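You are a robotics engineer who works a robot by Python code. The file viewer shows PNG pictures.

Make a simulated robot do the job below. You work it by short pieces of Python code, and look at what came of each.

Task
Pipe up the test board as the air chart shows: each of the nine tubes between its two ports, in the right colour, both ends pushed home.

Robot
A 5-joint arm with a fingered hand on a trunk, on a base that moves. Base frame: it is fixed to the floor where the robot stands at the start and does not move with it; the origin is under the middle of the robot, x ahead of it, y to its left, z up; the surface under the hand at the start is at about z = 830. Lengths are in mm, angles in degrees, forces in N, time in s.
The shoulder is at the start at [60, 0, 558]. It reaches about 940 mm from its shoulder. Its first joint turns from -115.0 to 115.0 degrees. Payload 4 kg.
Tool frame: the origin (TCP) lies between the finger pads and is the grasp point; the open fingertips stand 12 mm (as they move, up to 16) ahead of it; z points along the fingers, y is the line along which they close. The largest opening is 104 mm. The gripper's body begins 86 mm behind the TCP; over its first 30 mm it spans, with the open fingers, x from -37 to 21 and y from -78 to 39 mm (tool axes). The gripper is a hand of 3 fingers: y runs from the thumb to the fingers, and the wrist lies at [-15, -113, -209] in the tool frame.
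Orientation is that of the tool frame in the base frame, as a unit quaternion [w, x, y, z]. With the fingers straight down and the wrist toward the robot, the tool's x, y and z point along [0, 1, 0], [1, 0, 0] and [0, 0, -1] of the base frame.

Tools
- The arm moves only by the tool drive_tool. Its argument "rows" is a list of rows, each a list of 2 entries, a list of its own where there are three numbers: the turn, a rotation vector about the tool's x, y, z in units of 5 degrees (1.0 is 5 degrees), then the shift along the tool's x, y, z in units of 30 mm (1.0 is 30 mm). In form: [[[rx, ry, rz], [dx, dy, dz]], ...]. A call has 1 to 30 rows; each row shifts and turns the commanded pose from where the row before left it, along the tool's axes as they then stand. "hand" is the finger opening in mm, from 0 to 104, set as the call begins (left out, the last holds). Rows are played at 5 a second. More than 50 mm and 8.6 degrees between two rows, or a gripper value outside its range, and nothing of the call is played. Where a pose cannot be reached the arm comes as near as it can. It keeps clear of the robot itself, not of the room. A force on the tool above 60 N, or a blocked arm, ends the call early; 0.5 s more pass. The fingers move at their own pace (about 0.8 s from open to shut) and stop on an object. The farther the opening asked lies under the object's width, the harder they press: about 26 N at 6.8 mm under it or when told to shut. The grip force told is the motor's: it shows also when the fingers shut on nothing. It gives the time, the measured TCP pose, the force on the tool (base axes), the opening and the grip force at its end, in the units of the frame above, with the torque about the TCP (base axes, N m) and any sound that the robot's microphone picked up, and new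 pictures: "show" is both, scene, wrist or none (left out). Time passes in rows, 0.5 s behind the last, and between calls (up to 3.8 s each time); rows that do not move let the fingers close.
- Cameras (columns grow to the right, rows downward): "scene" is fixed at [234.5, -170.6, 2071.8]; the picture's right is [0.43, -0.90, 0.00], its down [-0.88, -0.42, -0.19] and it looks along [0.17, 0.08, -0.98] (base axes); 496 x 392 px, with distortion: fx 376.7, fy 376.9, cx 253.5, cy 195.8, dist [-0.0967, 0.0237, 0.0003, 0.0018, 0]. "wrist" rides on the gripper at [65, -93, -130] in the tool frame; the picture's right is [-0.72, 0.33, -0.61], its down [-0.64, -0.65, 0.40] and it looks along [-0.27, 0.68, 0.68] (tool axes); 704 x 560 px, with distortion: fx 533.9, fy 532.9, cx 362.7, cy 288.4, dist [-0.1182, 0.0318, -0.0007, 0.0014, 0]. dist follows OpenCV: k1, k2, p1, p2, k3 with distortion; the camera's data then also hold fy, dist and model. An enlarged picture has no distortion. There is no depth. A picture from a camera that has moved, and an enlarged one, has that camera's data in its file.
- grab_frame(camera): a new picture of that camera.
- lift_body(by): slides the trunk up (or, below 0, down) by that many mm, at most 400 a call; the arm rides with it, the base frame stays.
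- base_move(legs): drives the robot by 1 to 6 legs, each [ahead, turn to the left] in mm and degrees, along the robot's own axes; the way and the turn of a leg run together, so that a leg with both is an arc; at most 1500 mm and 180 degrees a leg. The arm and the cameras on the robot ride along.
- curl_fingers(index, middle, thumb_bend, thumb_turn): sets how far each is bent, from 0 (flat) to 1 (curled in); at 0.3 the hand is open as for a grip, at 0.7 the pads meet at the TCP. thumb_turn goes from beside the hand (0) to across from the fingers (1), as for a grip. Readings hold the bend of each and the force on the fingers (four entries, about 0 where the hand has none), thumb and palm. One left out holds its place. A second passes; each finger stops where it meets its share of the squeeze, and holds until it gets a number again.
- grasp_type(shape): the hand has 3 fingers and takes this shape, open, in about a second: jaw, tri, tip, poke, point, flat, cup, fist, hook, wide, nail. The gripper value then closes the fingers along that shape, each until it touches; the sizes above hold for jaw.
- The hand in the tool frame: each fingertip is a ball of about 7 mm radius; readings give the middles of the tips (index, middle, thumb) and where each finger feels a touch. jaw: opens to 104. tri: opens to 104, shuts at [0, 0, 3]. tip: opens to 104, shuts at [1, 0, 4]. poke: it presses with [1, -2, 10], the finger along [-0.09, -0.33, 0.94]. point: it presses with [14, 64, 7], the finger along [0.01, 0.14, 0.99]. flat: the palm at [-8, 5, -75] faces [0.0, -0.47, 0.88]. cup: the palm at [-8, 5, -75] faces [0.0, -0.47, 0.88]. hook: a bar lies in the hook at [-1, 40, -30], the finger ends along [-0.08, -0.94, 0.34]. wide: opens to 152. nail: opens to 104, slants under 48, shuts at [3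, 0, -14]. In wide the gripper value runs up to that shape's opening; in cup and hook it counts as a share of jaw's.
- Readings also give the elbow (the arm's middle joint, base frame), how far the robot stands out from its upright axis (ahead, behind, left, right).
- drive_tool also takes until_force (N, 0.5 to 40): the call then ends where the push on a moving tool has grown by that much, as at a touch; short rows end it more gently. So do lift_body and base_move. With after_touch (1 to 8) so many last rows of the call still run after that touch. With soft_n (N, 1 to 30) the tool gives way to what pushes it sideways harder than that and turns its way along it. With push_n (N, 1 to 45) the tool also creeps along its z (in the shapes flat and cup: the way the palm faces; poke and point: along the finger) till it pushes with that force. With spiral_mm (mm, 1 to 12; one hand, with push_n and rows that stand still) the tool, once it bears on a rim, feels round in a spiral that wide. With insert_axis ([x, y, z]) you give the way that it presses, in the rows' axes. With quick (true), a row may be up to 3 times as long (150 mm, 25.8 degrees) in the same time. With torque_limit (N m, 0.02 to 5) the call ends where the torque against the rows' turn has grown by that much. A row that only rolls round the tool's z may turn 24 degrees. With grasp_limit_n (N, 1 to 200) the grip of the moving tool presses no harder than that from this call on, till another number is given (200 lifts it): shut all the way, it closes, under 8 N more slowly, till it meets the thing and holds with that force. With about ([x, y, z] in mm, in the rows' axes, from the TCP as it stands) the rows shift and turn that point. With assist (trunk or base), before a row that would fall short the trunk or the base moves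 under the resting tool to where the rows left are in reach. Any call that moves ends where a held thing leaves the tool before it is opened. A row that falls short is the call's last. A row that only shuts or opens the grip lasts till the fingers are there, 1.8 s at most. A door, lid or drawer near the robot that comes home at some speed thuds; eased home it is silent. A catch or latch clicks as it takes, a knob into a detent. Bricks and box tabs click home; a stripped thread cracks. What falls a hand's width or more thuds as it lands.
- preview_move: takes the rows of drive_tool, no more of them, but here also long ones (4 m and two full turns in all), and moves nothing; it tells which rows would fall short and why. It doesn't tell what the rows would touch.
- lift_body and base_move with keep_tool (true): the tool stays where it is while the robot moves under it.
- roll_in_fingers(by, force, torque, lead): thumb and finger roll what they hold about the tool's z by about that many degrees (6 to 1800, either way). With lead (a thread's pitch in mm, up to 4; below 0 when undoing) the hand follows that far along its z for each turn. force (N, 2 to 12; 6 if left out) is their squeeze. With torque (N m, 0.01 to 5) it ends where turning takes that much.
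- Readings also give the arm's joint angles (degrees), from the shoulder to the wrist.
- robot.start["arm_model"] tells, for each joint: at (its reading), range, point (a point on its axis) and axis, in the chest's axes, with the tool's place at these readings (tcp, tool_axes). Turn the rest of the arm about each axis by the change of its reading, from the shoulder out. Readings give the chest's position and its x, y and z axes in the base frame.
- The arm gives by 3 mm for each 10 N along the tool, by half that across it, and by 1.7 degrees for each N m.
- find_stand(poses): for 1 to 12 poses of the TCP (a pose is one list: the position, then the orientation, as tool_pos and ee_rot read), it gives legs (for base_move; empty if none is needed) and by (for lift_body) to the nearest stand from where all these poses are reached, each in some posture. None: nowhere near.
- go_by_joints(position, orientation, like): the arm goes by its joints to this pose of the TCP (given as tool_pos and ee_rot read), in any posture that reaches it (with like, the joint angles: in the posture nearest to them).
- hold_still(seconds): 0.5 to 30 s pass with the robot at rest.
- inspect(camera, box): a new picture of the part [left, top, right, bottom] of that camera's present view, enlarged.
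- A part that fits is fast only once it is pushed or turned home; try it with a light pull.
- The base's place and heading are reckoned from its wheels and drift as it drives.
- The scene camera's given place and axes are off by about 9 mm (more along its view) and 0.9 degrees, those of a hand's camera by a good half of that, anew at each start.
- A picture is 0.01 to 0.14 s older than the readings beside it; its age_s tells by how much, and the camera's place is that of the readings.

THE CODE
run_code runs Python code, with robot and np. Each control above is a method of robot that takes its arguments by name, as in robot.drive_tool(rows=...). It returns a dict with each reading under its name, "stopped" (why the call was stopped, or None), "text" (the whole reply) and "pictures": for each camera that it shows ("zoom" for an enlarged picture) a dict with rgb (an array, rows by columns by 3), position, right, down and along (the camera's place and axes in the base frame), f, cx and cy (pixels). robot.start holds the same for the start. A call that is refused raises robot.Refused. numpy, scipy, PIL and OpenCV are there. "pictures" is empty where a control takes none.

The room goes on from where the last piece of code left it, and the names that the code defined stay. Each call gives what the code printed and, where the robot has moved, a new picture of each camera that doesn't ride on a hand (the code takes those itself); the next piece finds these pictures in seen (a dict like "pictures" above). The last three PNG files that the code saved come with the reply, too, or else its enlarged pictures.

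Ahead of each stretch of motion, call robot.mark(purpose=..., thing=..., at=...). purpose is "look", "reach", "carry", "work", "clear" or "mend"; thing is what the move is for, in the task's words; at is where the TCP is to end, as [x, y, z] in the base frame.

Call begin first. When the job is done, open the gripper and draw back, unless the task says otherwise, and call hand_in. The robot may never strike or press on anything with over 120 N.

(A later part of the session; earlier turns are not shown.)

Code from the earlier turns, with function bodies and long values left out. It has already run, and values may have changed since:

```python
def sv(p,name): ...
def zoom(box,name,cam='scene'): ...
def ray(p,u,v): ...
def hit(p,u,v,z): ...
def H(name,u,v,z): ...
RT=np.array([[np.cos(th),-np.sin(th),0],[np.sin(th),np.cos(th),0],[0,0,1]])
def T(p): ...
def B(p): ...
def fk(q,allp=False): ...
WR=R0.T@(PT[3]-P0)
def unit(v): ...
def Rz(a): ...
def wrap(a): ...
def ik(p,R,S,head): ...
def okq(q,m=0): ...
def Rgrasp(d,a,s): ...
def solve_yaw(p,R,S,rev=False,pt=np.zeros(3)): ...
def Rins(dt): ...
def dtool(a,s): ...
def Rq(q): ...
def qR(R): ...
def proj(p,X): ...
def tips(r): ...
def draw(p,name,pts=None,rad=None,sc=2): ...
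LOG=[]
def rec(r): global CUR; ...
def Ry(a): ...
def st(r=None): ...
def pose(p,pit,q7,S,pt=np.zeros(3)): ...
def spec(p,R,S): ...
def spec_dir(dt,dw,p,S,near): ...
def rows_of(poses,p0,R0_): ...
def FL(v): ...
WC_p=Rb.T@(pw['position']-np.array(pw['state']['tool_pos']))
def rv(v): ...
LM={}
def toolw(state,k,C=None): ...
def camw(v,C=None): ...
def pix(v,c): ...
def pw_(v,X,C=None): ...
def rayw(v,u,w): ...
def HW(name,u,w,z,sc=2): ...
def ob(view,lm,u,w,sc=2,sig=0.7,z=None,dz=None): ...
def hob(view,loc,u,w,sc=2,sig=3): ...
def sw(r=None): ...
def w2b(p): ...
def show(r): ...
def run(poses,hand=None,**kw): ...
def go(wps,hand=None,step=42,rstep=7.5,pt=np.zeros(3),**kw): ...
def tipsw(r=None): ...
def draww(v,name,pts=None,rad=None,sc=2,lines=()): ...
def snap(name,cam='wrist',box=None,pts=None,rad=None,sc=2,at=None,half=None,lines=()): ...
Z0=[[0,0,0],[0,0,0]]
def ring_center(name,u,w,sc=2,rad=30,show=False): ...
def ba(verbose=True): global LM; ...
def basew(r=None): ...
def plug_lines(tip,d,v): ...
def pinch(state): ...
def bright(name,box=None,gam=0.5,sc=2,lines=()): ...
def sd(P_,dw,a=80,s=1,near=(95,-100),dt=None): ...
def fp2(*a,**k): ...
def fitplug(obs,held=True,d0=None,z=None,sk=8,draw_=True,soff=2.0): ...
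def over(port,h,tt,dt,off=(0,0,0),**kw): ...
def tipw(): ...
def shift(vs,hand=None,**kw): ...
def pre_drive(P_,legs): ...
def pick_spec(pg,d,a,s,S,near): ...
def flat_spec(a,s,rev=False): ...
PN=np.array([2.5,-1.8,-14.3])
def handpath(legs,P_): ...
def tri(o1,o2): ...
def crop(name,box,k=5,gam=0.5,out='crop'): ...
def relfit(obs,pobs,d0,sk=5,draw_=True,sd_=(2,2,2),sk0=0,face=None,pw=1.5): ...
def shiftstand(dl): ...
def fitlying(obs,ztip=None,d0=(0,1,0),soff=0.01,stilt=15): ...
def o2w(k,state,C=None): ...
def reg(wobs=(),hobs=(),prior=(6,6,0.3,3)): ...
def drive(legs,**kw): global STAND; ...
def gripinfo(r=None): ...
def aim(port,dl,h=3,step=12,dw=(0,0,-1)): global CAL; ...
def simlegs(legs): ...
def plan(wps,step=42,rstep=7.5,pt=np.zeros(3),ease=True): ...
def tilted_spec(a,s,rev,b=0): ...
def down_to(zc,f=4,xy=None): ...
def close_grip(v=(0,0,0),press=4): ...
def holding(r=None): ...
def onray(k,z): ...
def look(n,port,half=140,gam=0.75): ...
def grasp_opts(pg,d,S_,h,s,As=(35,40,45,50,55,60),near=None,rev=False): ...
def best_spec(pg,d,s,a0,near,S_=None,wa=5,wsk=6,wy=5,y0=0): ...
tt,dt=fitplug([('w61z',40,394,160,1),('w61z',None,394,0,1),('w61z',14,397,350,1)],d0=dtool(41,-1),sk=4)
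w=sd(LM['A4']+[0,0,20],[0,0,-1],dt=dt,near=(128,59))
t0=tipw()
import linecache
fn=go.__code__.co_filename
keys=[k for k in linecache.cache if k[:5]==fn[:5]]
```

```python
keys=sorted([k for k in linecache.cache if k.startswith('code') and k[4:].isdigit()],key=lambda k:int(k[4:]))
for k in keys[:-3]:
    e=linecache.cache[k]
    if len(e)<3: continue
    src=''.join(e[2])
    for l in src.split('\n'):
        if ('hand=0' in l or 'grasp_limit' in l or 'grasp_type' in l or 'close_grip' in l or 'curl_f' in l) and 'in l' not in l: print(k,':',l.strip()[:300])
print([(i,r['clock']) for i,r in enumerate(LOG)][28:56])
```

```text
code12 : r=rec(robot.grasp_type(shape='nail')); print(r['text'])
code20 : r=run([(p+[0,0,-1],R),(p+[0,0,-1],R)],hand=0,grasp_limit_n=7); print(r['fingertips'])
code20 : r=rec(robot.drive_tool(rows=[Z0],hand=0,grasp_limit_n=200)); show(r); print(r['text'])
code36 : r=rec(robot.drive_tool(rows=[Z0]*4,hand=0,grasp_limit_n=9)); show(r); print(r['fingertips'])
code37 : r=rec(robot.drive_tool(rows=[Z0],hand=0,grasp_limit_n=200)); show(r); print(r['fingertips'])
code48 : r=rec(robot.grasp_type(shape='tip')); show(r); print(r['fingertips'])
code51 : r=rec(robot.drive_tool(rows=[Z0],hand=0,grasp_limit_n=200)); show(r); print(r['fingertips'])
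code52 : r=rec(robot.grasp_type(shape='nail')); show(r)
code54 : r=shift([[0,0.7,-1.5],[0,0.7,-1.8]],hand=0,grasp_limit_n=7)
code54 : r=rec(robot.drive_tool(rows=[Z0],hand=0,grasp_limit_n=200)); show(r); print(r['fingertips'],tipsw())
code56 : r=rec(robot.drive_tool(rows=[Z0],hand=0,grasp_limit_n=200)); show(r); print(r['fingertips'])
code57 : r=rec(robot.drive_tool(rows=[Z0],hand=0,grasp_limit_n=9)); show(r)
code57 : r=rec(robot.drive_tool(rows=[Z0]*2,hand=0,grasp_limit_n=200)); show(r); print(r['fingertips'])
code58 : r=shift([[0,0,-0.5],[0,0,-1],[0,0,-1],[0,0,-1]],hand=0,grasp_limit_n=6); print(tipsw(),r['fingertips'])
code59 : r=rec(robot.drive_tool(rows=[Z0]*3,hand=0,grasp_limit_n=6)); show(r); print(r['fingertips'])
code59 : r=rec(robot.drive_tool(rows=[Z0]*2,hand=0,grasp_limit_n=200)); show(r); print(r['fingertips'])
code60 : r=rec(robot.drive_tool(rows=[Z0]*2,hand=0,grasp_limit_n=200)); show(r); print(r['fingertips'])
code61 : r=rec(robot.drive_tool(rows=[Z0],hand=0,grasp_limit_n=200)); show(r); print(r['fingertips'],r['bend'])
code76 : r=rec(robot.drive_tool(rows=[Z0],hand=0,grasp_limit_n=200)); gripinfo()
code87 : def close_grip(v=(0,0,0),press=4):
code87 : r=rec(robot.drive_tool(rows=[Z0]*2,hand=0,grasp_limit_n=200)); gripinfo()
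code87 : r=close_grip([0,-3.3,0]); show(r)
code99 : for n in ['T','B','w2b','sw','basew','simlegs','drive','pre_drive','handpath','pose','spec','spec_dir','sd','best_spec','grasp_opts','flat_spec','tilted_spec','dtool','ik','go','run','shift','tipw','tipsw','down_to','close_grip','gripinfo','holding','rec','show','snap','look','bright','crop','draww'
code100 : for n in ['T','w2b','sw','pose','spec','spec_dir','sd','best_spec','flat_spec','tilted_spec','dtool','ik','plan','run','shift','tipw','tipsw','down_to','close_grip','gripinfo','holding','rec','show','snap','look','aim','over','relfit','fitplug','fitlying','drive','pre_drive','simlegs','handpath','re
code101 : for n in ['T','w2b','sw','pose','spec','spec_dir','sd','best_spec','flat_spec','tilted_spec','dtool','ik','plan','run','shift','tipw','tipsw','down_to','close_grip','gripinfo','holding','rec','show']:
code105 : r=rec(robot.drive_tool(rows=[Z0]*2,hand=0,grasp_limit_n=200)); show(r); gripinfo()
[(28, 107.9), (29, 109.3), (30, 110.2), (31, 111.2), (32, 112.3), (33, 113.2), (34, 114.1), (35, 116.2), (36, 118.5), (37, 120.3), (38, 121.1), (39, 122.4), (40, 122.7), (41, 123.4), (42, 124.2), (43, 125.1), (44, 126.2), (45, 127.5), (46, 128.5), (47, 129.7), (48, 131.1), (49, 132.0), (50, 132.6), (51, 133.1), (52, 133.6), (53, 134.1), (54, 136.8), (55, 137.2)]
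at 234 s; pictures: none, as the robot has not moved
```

```python
p,R,S,hd=sw(); print(p,S,hd,basew())
snap('s63','scene',box=[190,110,420,240])
for pgx,az in [((270,-520),-113),((250,-500),-118),((255,-540),-115),((300,-540),-108)]:
    pg_=np.r_[pgx,845]; d_=np.array([np.cos(np.radians(az)),np.sin(np.radians(az)),0])
    for a0 in (50,58):
        print(pgx,az,a0); v=best_spec(pg_,d_,1,a0,flat_spec(a0,1,True))
        pp,RR=pose(pg_,*v,S,PN)
        print('   body corners',[pp+RR@np.array(c) for c in ([-37,-78,-86],[-37,39,-86],[-28,45,-40],[-28,-45,-40])])
w=sd(LM['A4']+[0,0,20],[0,0,-1],a=50,s=1,near=(120,-120)); print(w)
print(robot.start['arm_model'])
```

```text
[ 447.6 -549.9  933.3] [-112.6 -605.5 1129. ] 86.21591109248388 (array([-116.5, -665.4]), np.float64(86.21591109248388))
(270, -520) -113 50
spec [ 232.3 -125.7] a, skew, y tilt [50. -0.  0.] q [  68.8   64.2   78.7   89.4 -125.7] cam [ 363.9 -530.4  976.5] wrist [ 427.1 -436.   983. ]
   body corners [array([ 370. , -479.5,  874.5]), array([ 262.3, -433.8,  874.5]), array([ 242.5, -465. ,  845.1]), array([ 325.4, -500.2,  845.1])]
(270, -520) -113 58
spec [ 227.3 -131. ] a, skew, y tilt [56.4  3.3 -1.3] q [  68.8   60.1   84.    83.1 -131. ] cam [ 356.5 -537.6  980.8] wrist [ 413.1 -440.9 1000. ]
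   body corners [array([ 365.3, -477. ,  884.5]), array([ 255.2, -437.6,  881.8]), array([ 239.2, -466.9,  848.4]), array([ 323.9, -497.2,  850.5])]
(250, -500) -118 50
spec [ 232.1 -121.2] a, skew, y tilt [47.8  6.1 -2.5] q [  65.    62.8   82.4   87.  -121.2] cam [ 340.9 -501.1  979. ] wrist [ 402.1 -405.2  981.6]
   body corners [array([ 348.5, -455.9,  874.5]), array([ 240. , -412.4,  869.4]), array([ 221.5, -445.6,  841.3]), array([ 305. , -479.1,  845.2])]
(250, -500) -118 58
spec [ 226.7 -125.8] a, skew, y tilt [54.3  8.7 -4.1] q [  65.    58.7   87.7   80.4 -125.8] cam [ 332.3 -509.   984.2] wrist [ 387.9 -410.9  999.3]
   body corners [array([ 343.9, -454.1,  884.8]), array([ 233.7, -415.6,  876.4]), array([ 218.9, -447. ,  844.3]), array([ 303.6, -476.6,  850.8])]
(255, -540) -115 50
spec [ 232.3 -125.8] a, skew, y tilt [50.1 -0.2  0.1] q [  71.    62.    83.9   86.4 -125.8] cam [ 348.5 -554.2  976.5] wrist [ 415.2 -462.2  983.1]
   body corners [array([ 356.5, -503.4,  874.6]), array([ 250.6, -453.6,  874.7]), array([ 229.6, -484. ,  845.2]), array([ 311.1, -522.3,  845.1])]
(255, -540) -115 58
spec [ 227.3 -131.2] a, skew, y tilt [56.5  3.2 -1.3] q [  71.1   58.    89.    80.3 -131.2] cam [ 340.8 -561.1  980.7] wrist [ 401.1 -466.6 1000.1]
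   body corners [array([ 351.9, -500.7,  884.6]), array([ 243.3, -457.2,  882. ]), array([ 226.2, -485.8,  848.5]), array([ 309.7, -519.2,  850.5])]
(300, -540) -108 50
spec [ 232.  -129.7] a, skew, y tilt [52.9 -6.4  1.8] q [  72.7   67.    71.6   93.4 -129.7] cam [ 394.9 -559.9  974.7] wrist [ 460.4 -467.6  985.7]
   body corners [array([ 401.2, -503.7,  875.6]), array([ 294.7, -455.4,  879.3]), array([ 273.9, -484.4,  848.4]), array([ 355.8, -521.6,  845.6])]
(300, -540) -108 58
spec [ 227.3 -135.9] a, skew, y tilt [59.2 -2.3  0.8] q [  72.8   62.9   77.3   87.1 -135.9] cam [ 388.6 -566.7  978. ] wrist [ 446.6 -471.8 1001.9]
   body corners [array([ 396.5, -500.4,  885.4]), array([ 286.8, -459.8,  886.9]), array([ 269.9, -486.9,  852.1]), array([ 354.3, -518.1,  850.9])]
(array([ 442.2, -558.1,  919. ]), np.float64(120.88717833121474), np.float64(-63.20674088940278))
{'at': [-71.44, -17.76, 0.0, 43.65, 0.0, 60.0, 5.43], 'range': [[-112.0, 112.0], [-18.0, 155.0], [0.0, 0.0], [2.0, 147.0], [0.0, 0.0], [-115.0, 115.0], [-172.0, 172.0]], 'point': [[60.0, 0.0, -99.9], [60.0, 0.0, 0.1], [50.1, -29.5, 97.0], [38.4, -64.5, 334.7], [43.5, -49.4, 453.1], [77.0, 50.4, 670.0], [99.2, 116.6, 675.1]], 'axis': [[0.0, 0.0001, -1.0], [-0.948, 0.3183, 0.0], [0.0, 0.0, 0.0], [-0.948, 0.3183, 0.0], [0.0, 0.0, 0.0], [-0.948, 0.3183, 0.0], [0.3175, 0.9455, 0.0718]], 'slides': [False, False, False, False, False, False, False], 'tcp': [135.1, 281.1, 653.3], 'tool_axes': [[-0.9459, 0.3105, 0.0945], [0.2446, 0.4909, 0.8362], [0.2132, 0.8141, -0.5402]]}
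at 237 s; pictures: s63.png
```

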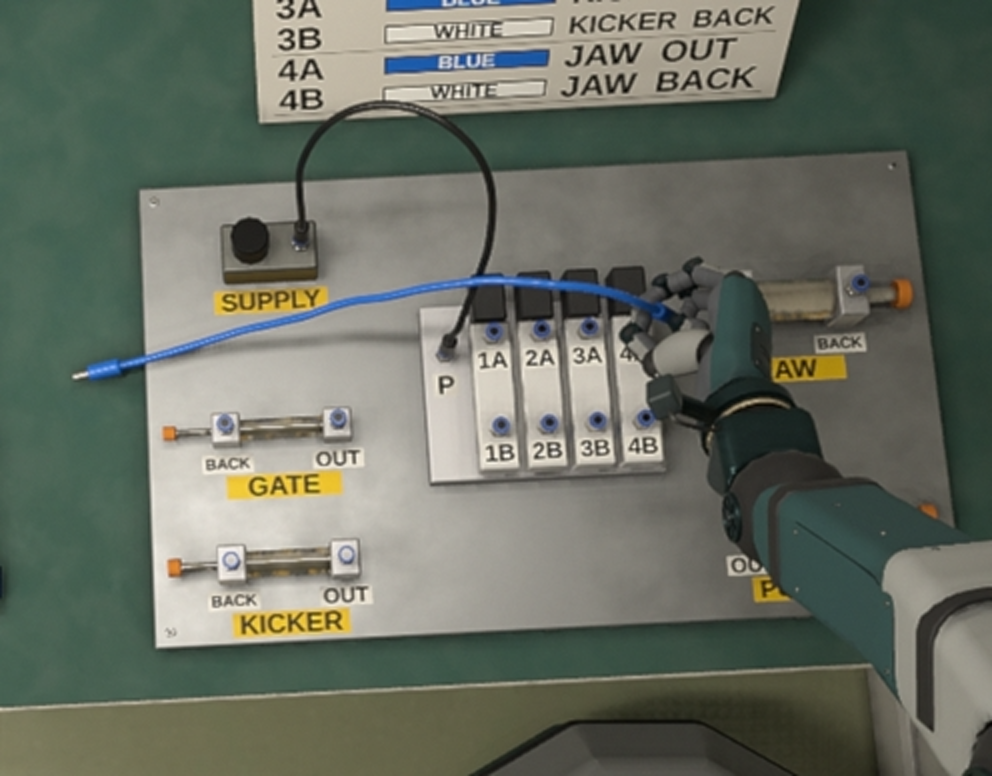

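```python
p,R,S,hd=sw()
tp,dd=fitplug([('w62',40,385,140,1),('w62',None,482,222,1),('s62',40,522,398,2),('s62',None,580,440,2)],held=False,d0=[-0.5,-0.5,-0.5],z=935)
print(R.T@(tp-p),R.T@dd)
d_=np.array([np.cos(np.radians(-113)),np.sin(np.radians(-113)),0])
v=best_spec(np.array([258,-565,850.]),d_,-1,90,(150,60))
pp,RR=pose(np.array([258,-565,850.]),*v,S,PN); print(RR)
```

```text
fit cost 66.1 tip [ 417.7 -586.4  931.8] d [-84. -52. -17.] tilt from down 80.3 az -148.1 scene off [-7.7  0.5] scale 1.002
[-35.8   1.8 -30.6] [-0.8 -0.3 -0.5]
spec [146.1  18.6] a, skew, y tilt [ 99.4 -10.5  -4.5] q [ 83.9  31.5 145.5 -30.8  18.6] cam [ 188.7 -507.   984.4] wrist [ 152.4 -594.9 1046.8]
[[ 0.2  1.  -0. ]
 [ 1.  -0.2  0.2]
 [ 0.2 -0.1 -1. ]]
at 237 s; pictures: w62f.png, s62f.png
```

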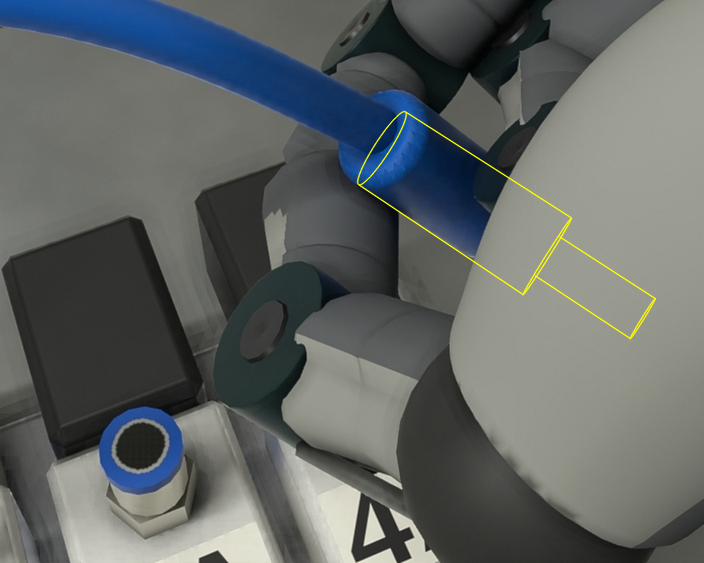

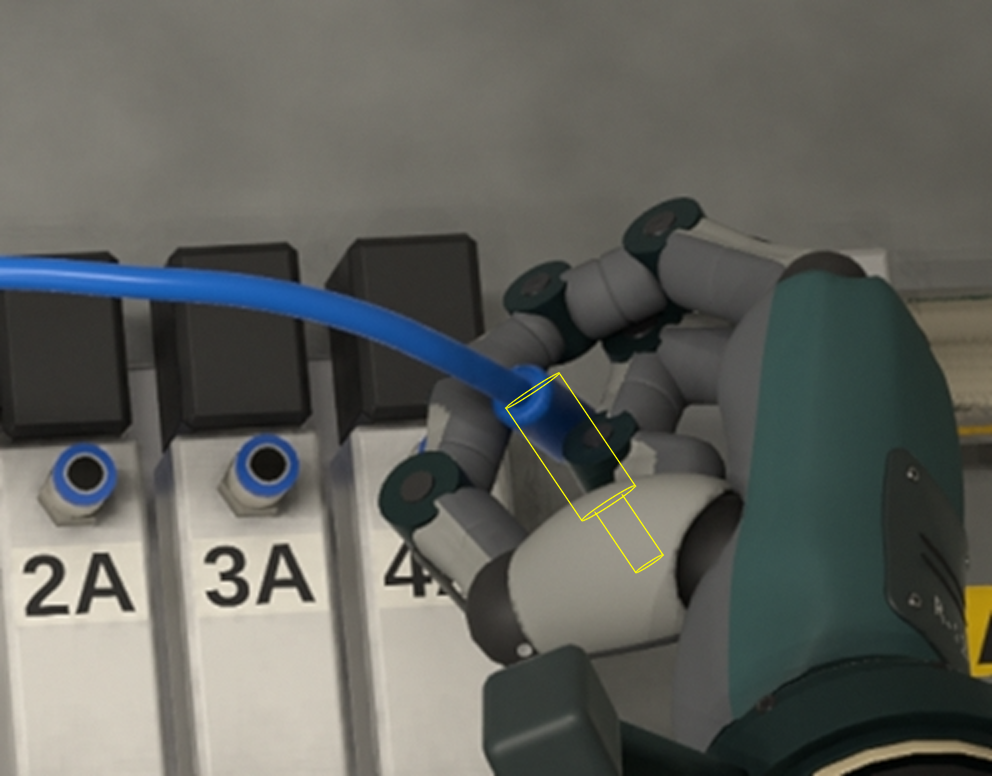

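```python
p,R,S,hd=sw(); g=p+R@PN
P1=np.array([262,-562,854.])
robot.mark(purpose='mend',thing='blue tube, laid down for a new grip',at=w2b(pose(P1,155,25,S,PN)[0]))
r=go([([400,-560,950],135,52),([300,-562,930],150,35),([266,-562,885],155,26),(P1,155,25)],pt=PN,step=30,until_force=None) if False else go([([400,-560,950],135,52),([300,-562,930],150,35),([266,-562,885],155,26),(P1,155,25)],pt=PN,step=30)
print(tipsw()); snap('w64',sc=1); snap('s64','scene',box=[190,110,420,240])
```

```text
t 238.2 stop stopped in row 2: the held thing left the tool; the commanded pose is now the measured one | p [ 448.  -549.9  933.1] spec [128.7  59.1] F [-1.1  0.1 -0.3] M [-31.   6.   0.] gap 0.1 grip 26.1 ff [0.1, 1.6, 0.1, 0.0, 0.0, 0.0]
   > touch: [-, [-9.3, 6.0, -28.6], -]
   > joints allow a turn about the tool's z of: [0.0, 0.0]
   > stopped in row 2: the held thing left the tool; the commanded pose is now the measured one
[[ 446.  -557.4  946.1]
 [ 418.5 -584.   971.1]
 [ 438.9 -552.3  945.8]]
at 239 s; pictures: scene, w64.png, s64.png
```

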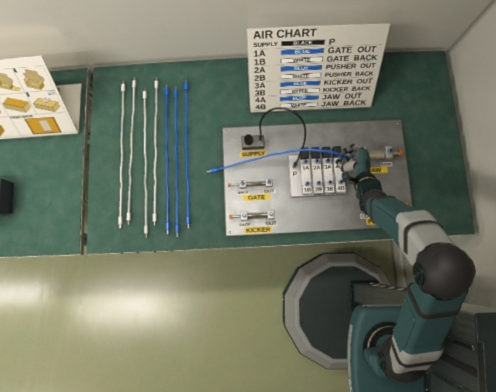

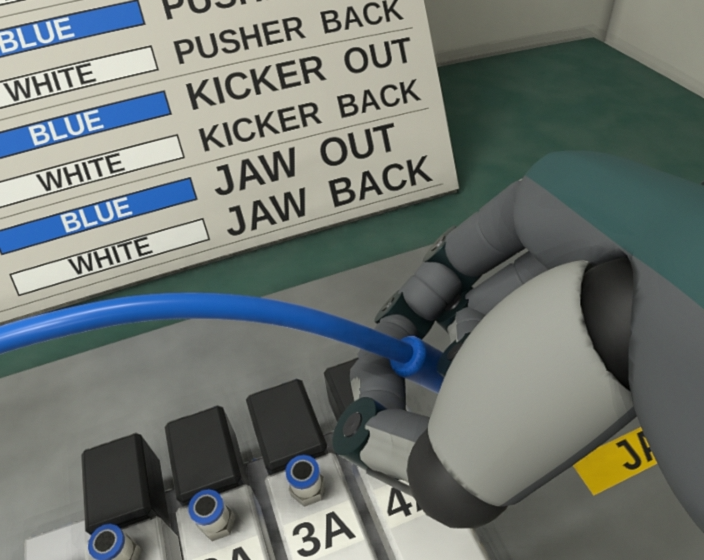

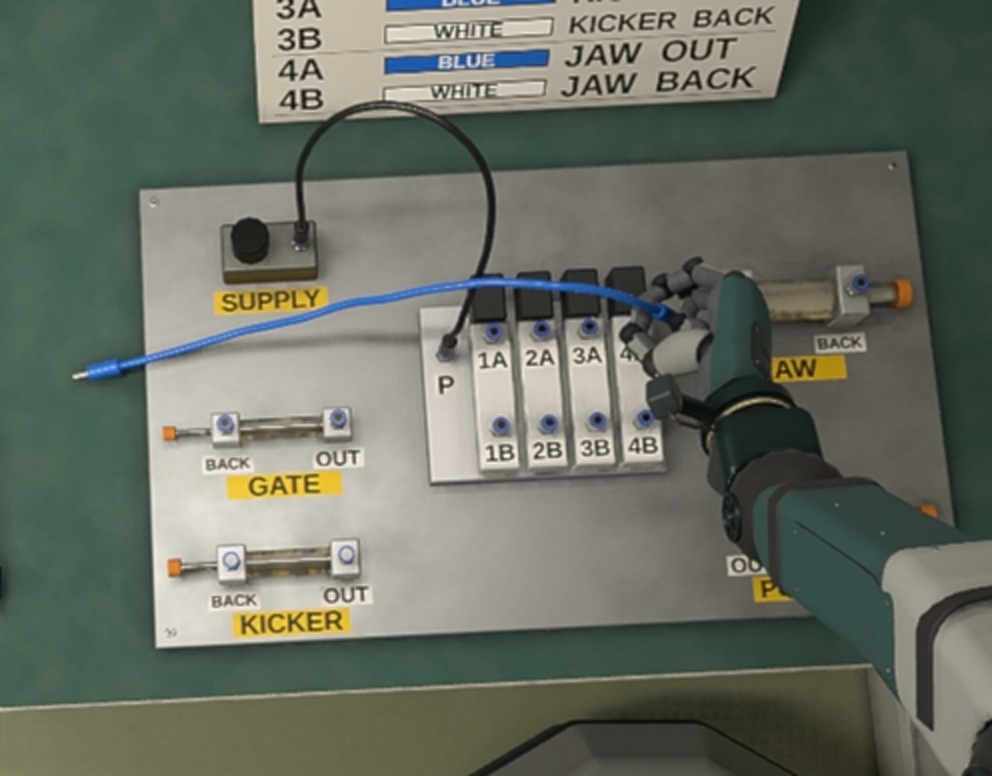

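```python
r=go([([400,-560,950],135,52),([300,-562,930],150,35),([266,-562,885],155,26),(P1,155,25)],pt=PN,step=30)
print(tipsw()); snap('w64',sc=1); snap('s64','scene',box=[190,110,420,240])
```

```text
t 243.0 stop None | p [ 261.1 -560.8  841.2] spec [155.   25.2] F [-0.7  1.  -0.3] M [-14. -26.  50.] gap 0.1 grip 25.7 ff [0.1, 0.1, 0.1, 0.1, 0.1, 0.0]
   > joints allow a turn about the tool's z of: [0.0, 0.0]
[[ 267.2 -561.8  855. ]
 [ 265.6 -582.6  895.3]
 [ 258.9 -560.3  856.8]]
at 243 s; pictures: scene, w64.png, s64.png
```

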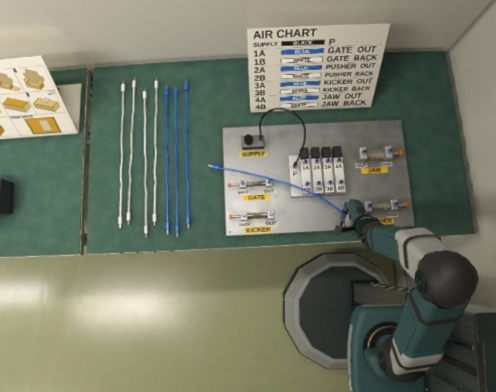

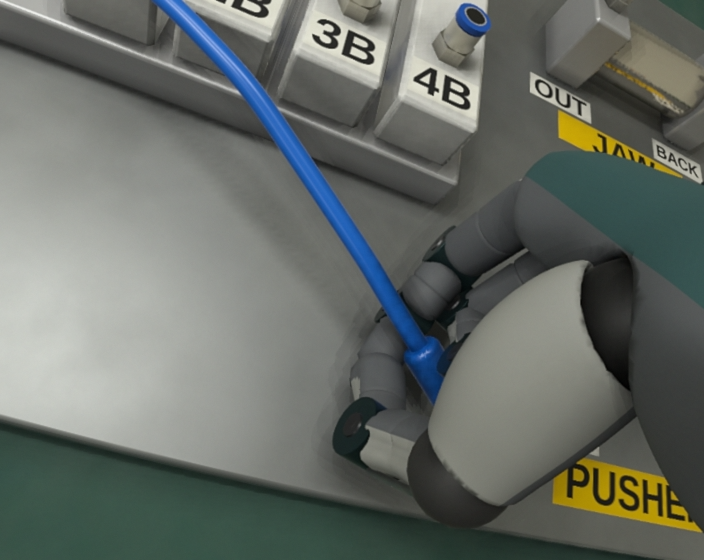

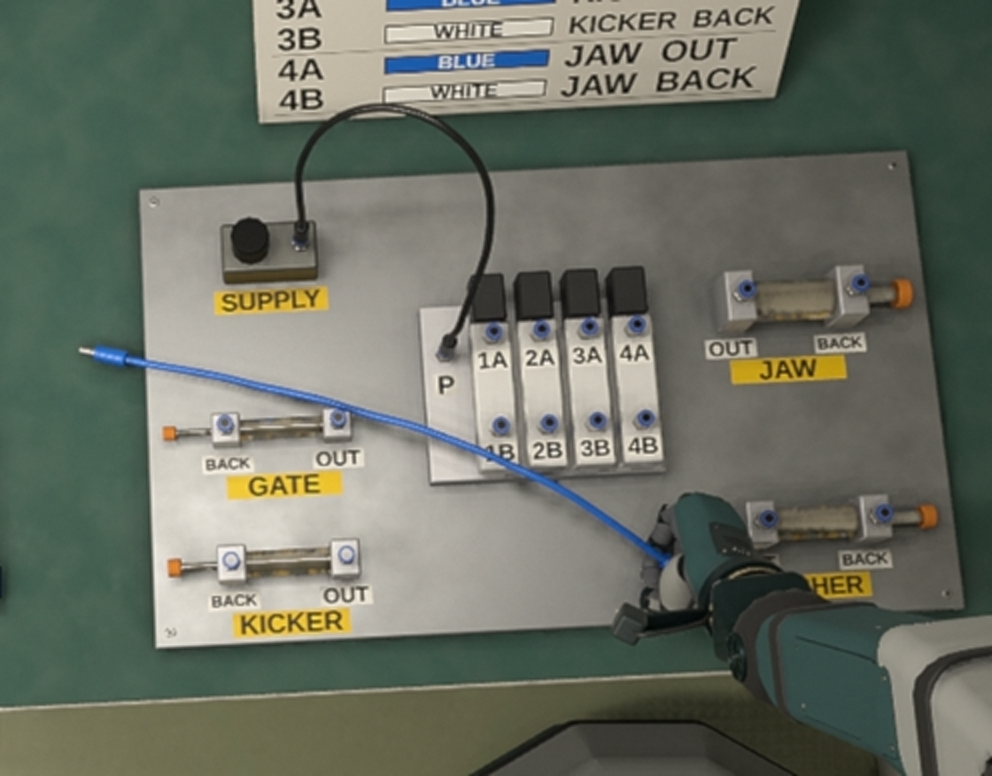

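```python
P1=np.array([240,-545,850.])
robot.mark(purpose='mend',thing='blue tube, laid down for a new grip',at=w2b(pose(P1,158,18,S,PN)[0]))
r=go([(P1,158,18)],pt=PN,step=10)
print(tipsw()); snap('w65',sc=1); snap('s65','scene',box=[190,110,420,240])
```

```text
t 244.7 stop None | p [ 237.9 -545.8  835.7] spec [157.9  17.8] F [ 1.4 -0.4  3.3] M [-29. -75. -10.] gap 0.1 grip 26.3 ff [3.8, 0.1, 0.0, 0.0, 0.0, 0.1]
   > touch: [[1.0, 21.6, -10.4], -, -]
   > joints allow a turn about the tool's z of: [0.0, 0.0]
[[ 244.8 -544.9  849.2]
 [ 248.5 -563.3  890.5]
 [ 236.4 -544.8  851.4]]
at 245 s; pictures: scene, w65.png, s65.png
```

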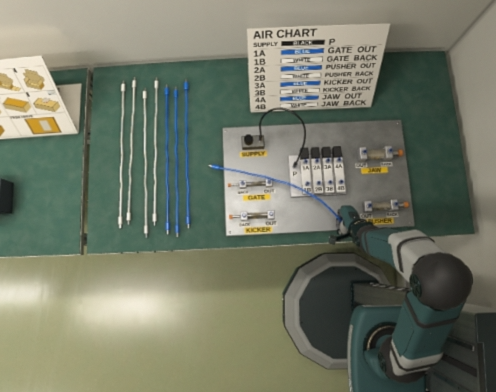

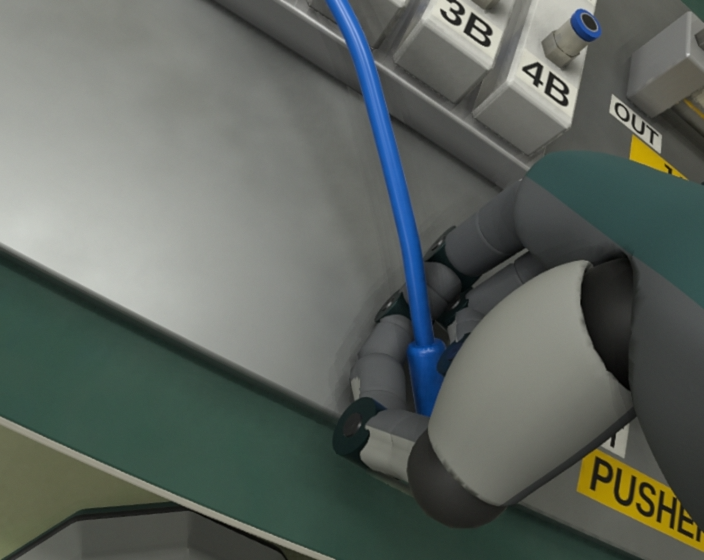

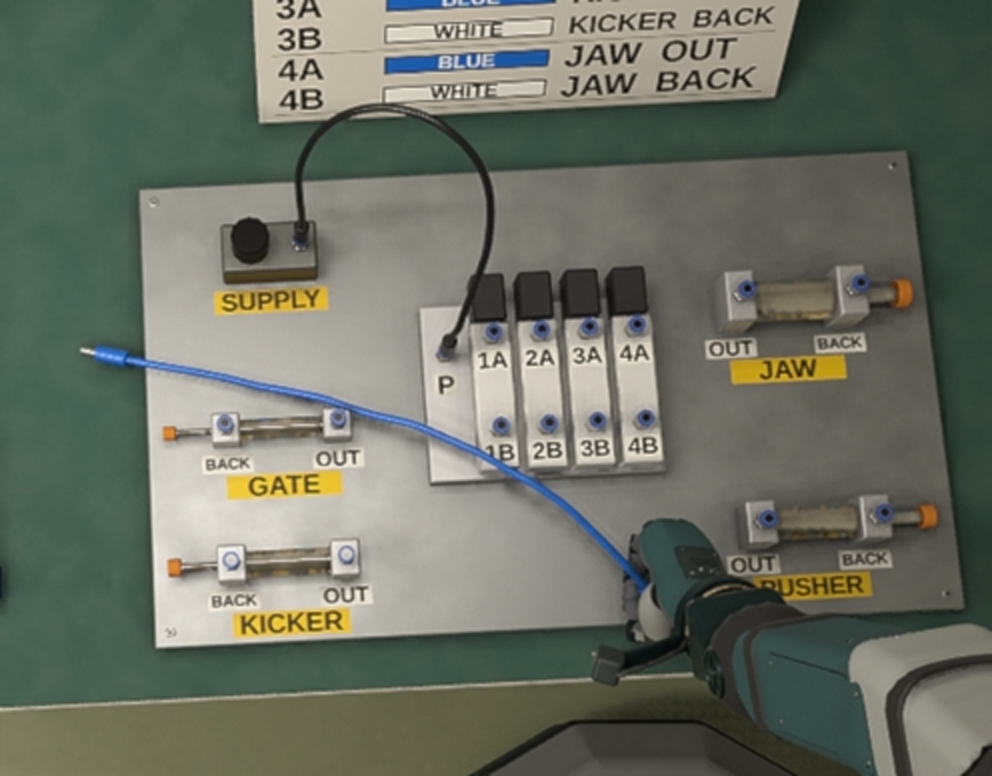

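```python
P1=np.array([258,-562,853.])
robot.mark(purpose='mend',thing='blue tube, laid down for a new grip',at=w2b(pose(P1,155,28,S,PN)[0]))
r=go([([250,-555,855],156,24),(P1,155,28)],pt=PN,step=12)
r=rec(robot.drive_tool(rows=[Z0]*2,hand=30)); show(r)
snap('w66',sc=1)
r=go([(P1+[0,0,25],157,25),(P1+[5,0,60],165,10)],pt=PN,step=20)
snap('w67',sc=1); snap('s67','scene',at=[270,-560,840],half=50)
```

```text
t 246.3 stop None | p [ 254.6 -560.3  838.4] spec [154.9  28.1] F [0.2 1.2 0.7] M [-23. -22. -10.] gap 0.1 grip 26.0 ff [0.0, 0.2, 0.0, 0.0, 0.0, 0.0]
   > joints allow a turn about the tool's z of: [0.0, 0.0]
t 247.8 stop None | p [ 255.7 -561.5  839.7] spec [154.8  27.7] F [-0.2 -0.7  3.6] M [-92. -86.  10.] gap 34.6 grip 0.1 ff [6.9, 8.9, 0.1, 0.0, 0.0, 0.0]
   > mean force: [-0.46, 0.2, 2.42]
   > touch: [[-1.5, 25.0, -12.8], [-9.5, 20.0, -22.2], -]
   > joints allow a turn about the tool's z of: [0.0, 0.0]
t 249.6 stop None | p [ 258.3 -561.6  896.5] spec [165.4  10.4] F [-0.6 -0.7  0.2] M [-12.  41.  40.] gap 29.5 grip 0.1 ff [5.7, 6.6, 0.0, 0.0, 0.0, 0.1]
   > touch: [[-2.1, 19.7, -14.0], [-8.1, 17.2, -23.2], -]
   > joints allow a turn about the tool's z of: [0.0, 0.0]
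at 250 s; pictures: scene, w66.png, w67.png, s67.png
```

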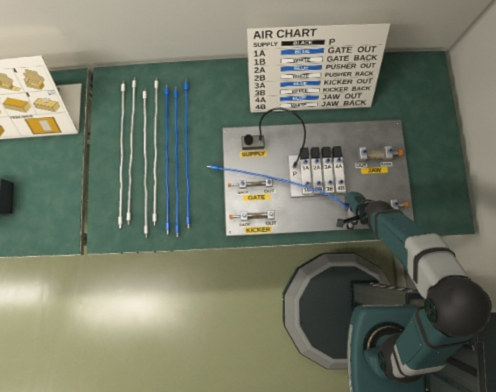

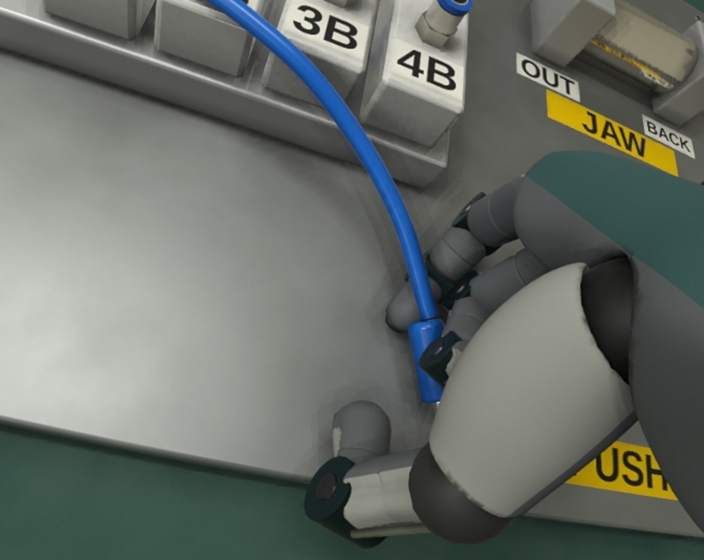

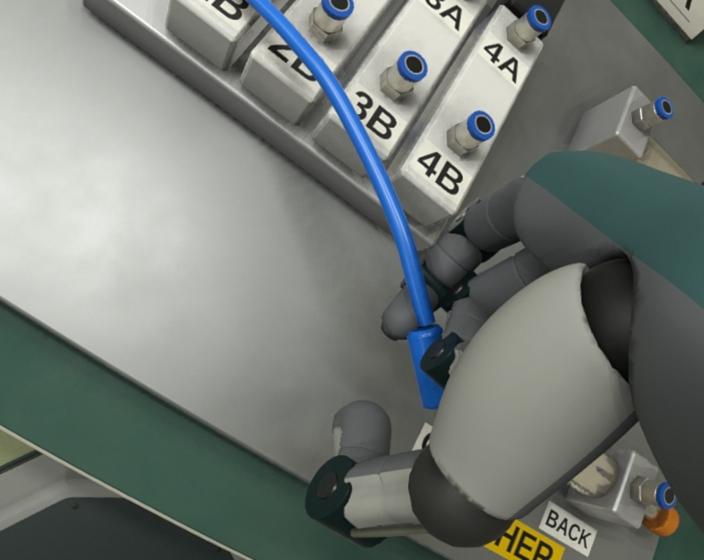

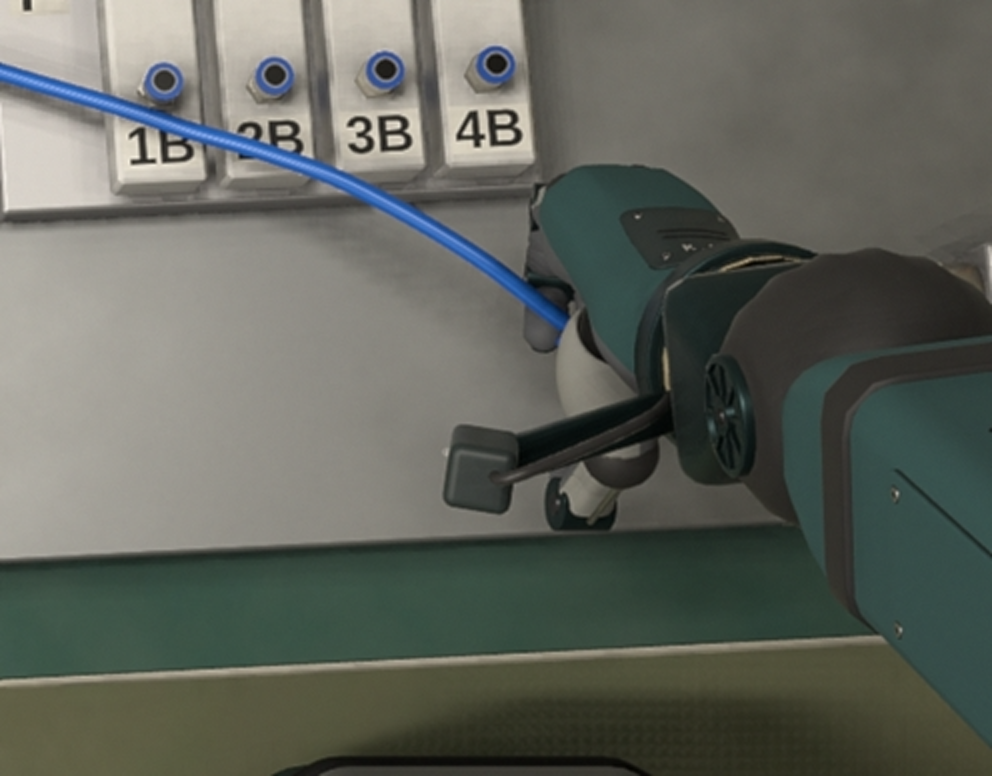

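```python
P1=np.array([232,-562,856.])
robot.mark(purpose='mend',thing='blue tube, laid down for a new grip',at=w2b(pose(P1,162,28,S,PN)[0]))
r=go([([195,-556,905],176,15),([188,-556,862],176,18)],pt=PN,step=20)
snap('s68','scene',box=[190,110,420,240]); print(tipsw())
```

```text
t 251.8 stop None | p [ 183.8 -556.9  850.2] spec [175.6  17.8] F [0.1 0.4 7.5] M [ -64. -307.   30.] gap 29.2 grip 0.1 ff [13.9, 7.2, 0.1, 0.0, 0.0, 0.0]
   > touch: [[0.4, 41.6, -13.1], [-8.3, 16.0, -24.5], -]
   > joints allow a turn about the tool's z of: [0.0, 0.0]
[[ 208.8 -561.4  850.4]
 [ 202.9 -572.1  892.1]
 [ 173.4 -552.7  876. ]]
at 252 s; pictures: scene, s68.png
```

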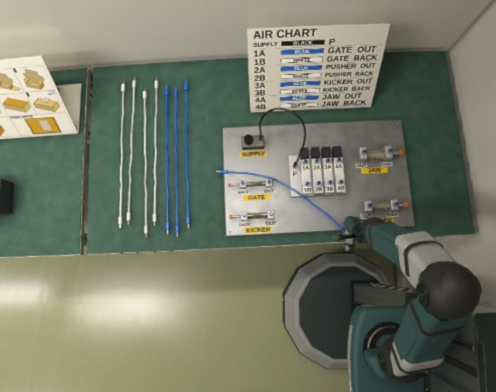

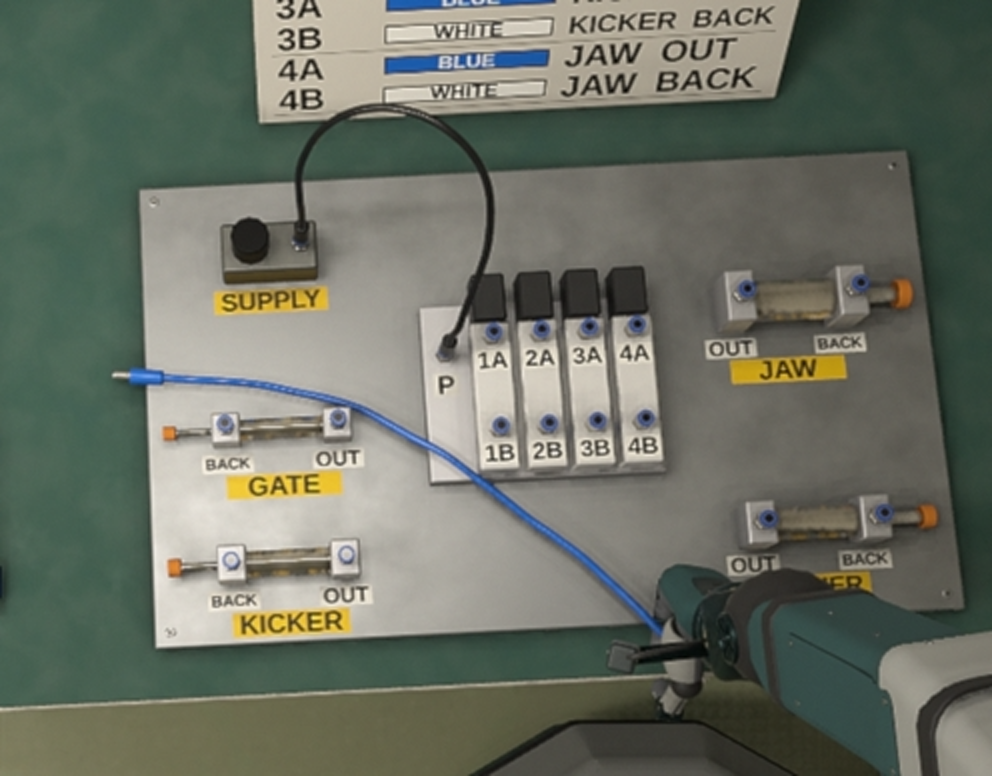

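```python
P1=np.array([238,-572,856.])
r=go([([198,-559,868],172,19),(P1,157,26)],pt=PN,step=16)
r=rec(robot.drive_tool(rows=[Z0]*2,hand=52,)); show(r); print(tipsw())
snap('w69',sc=1); snap('s69','scene',box=[190,110,420,240])
```

```text
t 253.2 stop None | p [ 236.  -570.5  840.3] spec [157.3  26. ] F [-0.9 -0.6  1.1] M [-10. -18.  20.] gap 29.8 grip 0.1 ff [4.7, 6.5, 0.1, 0.0, 0.0, 0.1]
   > touch: [[-2.2, 20.0, -14.2], [-7.6, 18.4, -23.0], -]
   > joints allow a turn about the tool's z of: [0.0, 0.0]
t 254.4 stop None | p [ 234.2 -572.7  843. ] spec [156.4  25.7] F [-2.8  3.  11.6] M [-124. -354.   80.] gap 51.5 grip 0.0 ff [11.9, 0.0, 0.1, 0.0, 0.0, 0.0]
   > mean force: [-2.26, 0.67, 7.17]
   > touch: [[-0.4, 32.8, -4.5], -, -]
   > joints allow a turn about the tool's z of: [0.0, 0.0]
[[ 265.4 -587.1  846.3]
 [ 235.2 -592.1  887.4]
 [ 204.9 -563.7  863.3]]
at 255 s; pictures: scene, w69.png, s69.png
```

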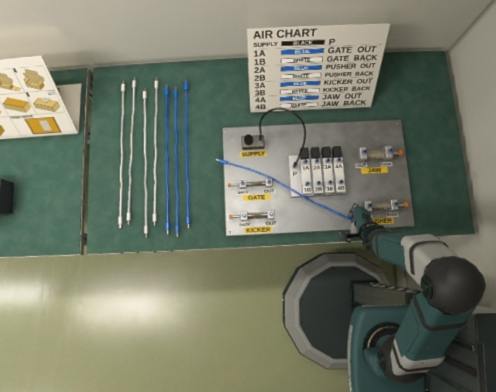

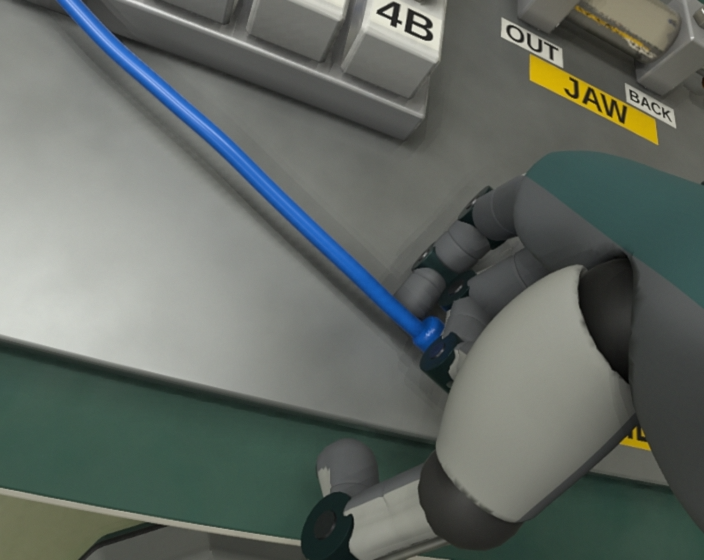

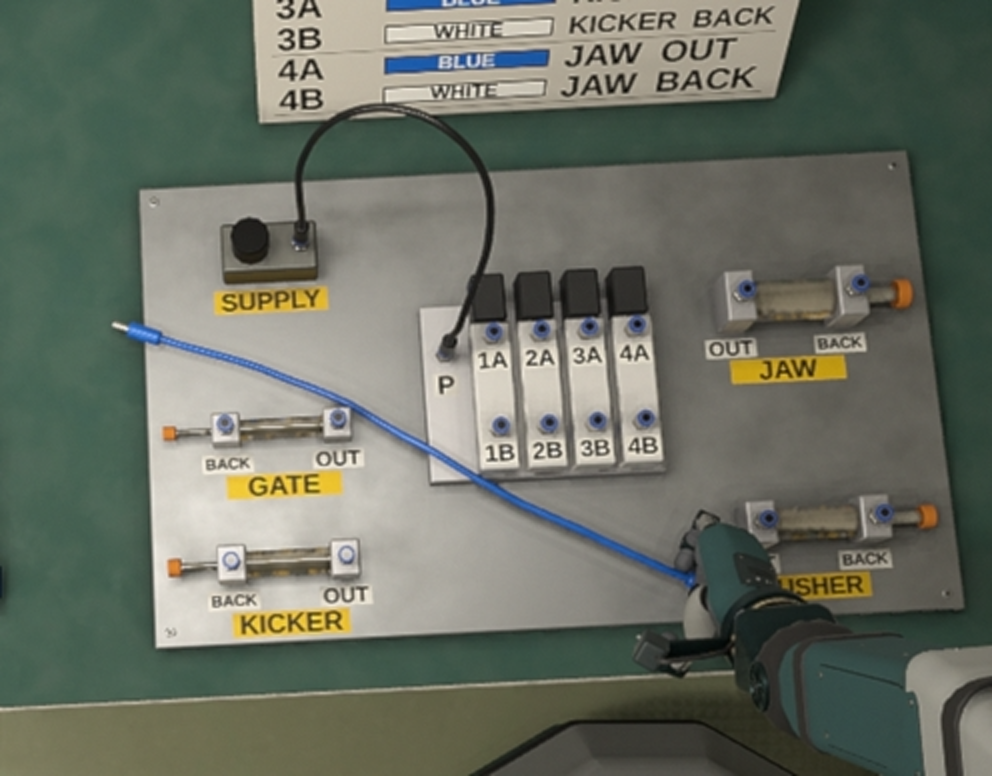

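```python
rear=HW('s69',690,580,844); q2=HW('s69',620,552,842); d=unit(np.r_[(rear-q2)[:2],0]); pg=rear+13*d; print(rear,pg,np.degrees(np.arctan2(d[1],d[0])))
fs=best_spec(pg,d,1,50,flat_spec(50,1,True))
p,R,S,hd=sw(); g=p+R@PN
wps=[(g+[0,0,35],160,22),([238,-580,935],185,-40),([245,-590,925],215,-100),(pg+[0,0,38],*fs)]
for pp,RR in plan(wps,pt=PN)[::3]: print(pp+RR@PN,'cam',pp+RR@WC_p,'wr',pp+RR@WR,ik(pp,RR,S,hd)[0])
```

```text
[ 252.  -593.4  844. ] [ 246.3 -605.1  844. ] -115.63938332956953
spec [ 232. -130.] a, skew, y tilt [53.1 -6.8  1.9] q [  80.9   60.3   87.7   83.9 -130. ] cam [ 337.5 -638.6  973.6] wrist [ 415.3 -556.3  984.9]
[ 236.1 -573.5  882.6] cam [ 203.9 -515.1 1030.2] wr [ 172.9 -601.8 1097. ] [ 85.4  22.2 143.3  -6.8  23.6]
[ 236.4 -574.5  917. ] cam [ 209.5 -511.8 1063.9] wr [ 219.9 -594.9 1140.8] [ 84.3  18.4 134.9  15.5   4.7]
[ 237.  -576.8  930.1] cam [ 205.1 -517.3 1077.3] wr [ 253.2 -585.4 1154.7] [ 83.   19.9 128.4  27.6 -15.3]
[ 237.8 -579.4  934.8] cam [ 203.9 -530.6 1085.5] wr [ 282.1 -574.  1155.7] [ 81.6  23.2 122.5  37.2 -35.2]
[ 239.3 -581.9  934.4] cam [ 214.5 -548.3 1090.9] wr [ 313.  -561.4 1146.3] [ 80.3  28.1 116.1  47.5 -54.6]
[ 242.  -584.6  931.8] cam [ 236.9 -568.6 1092.9] wr [ 342.6 -550.  1130.4] [ 79.3  33.7 109.6  58.1 -74. ]
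[ 244.5 -588.4  927. ] cam [ 268.8 -590.4 1087.1] wr [ 369.8 -542.7 1108.6] [ 78.8  39.5 103.3  68.8 -93.6]
[ 245.8 -595.5  911.4] cam [ 306.5 -615.  1060.3] wr [ 395.  -544.5 1072.4] [  79.4   46.8   96.7   79.  -113.7]
[ 246.3 -605.1  882. ] cam [ 337.5 -638.6 1011.6] wr [ 415.3 -556.3 1022.9] [  80.9   55.3   90.1   86.6 -130. ]
at 255 s; pictures: none, as the robot has not moved
```

```python
robot.mark(purpose='reach',thing='blue tube, first end',at=w2b(pose(pg,*fs,S,PN)[0]))
r=go(wps[:1],pt=PN,step=20,hand=52)
r=go(wps[1:],pt=PN,hand=22,rstep=8)
snap('w70',sc=1); snap('w70z',at=pg,half=110,sc=1); snap('s70','scene',at=pg,half=45)
```

```text
t 255.8 stop None | p [ 234.  -571.2  876.8] spec [161.   22.9] F [-0.5  0.3 -0.4] M [ 0.  0. 10.] gap 52.8 grip 0.1 ff [0.1, 0.1, 0.1, 0.1, 0.1, 0.0]
   > joints allow a turn about the tool's z of: [0.0, 0.0]
t 261.3 stop None | p [ 240.1 -609.4  867.9] spec [ 231.8 -130. ] F [ 0.  -0.6 -0.7] M [27.  8. 20.] gap 22.1 grip 0.0 ff [0.0, 0.1, 0.1, 0.0, 0.1, 0.1]
   > joints allow a turn about the tool's z of: [0.0, 0.0]
at 261 s; pictures: scene, w70.png, w70z.png, s70.png
```

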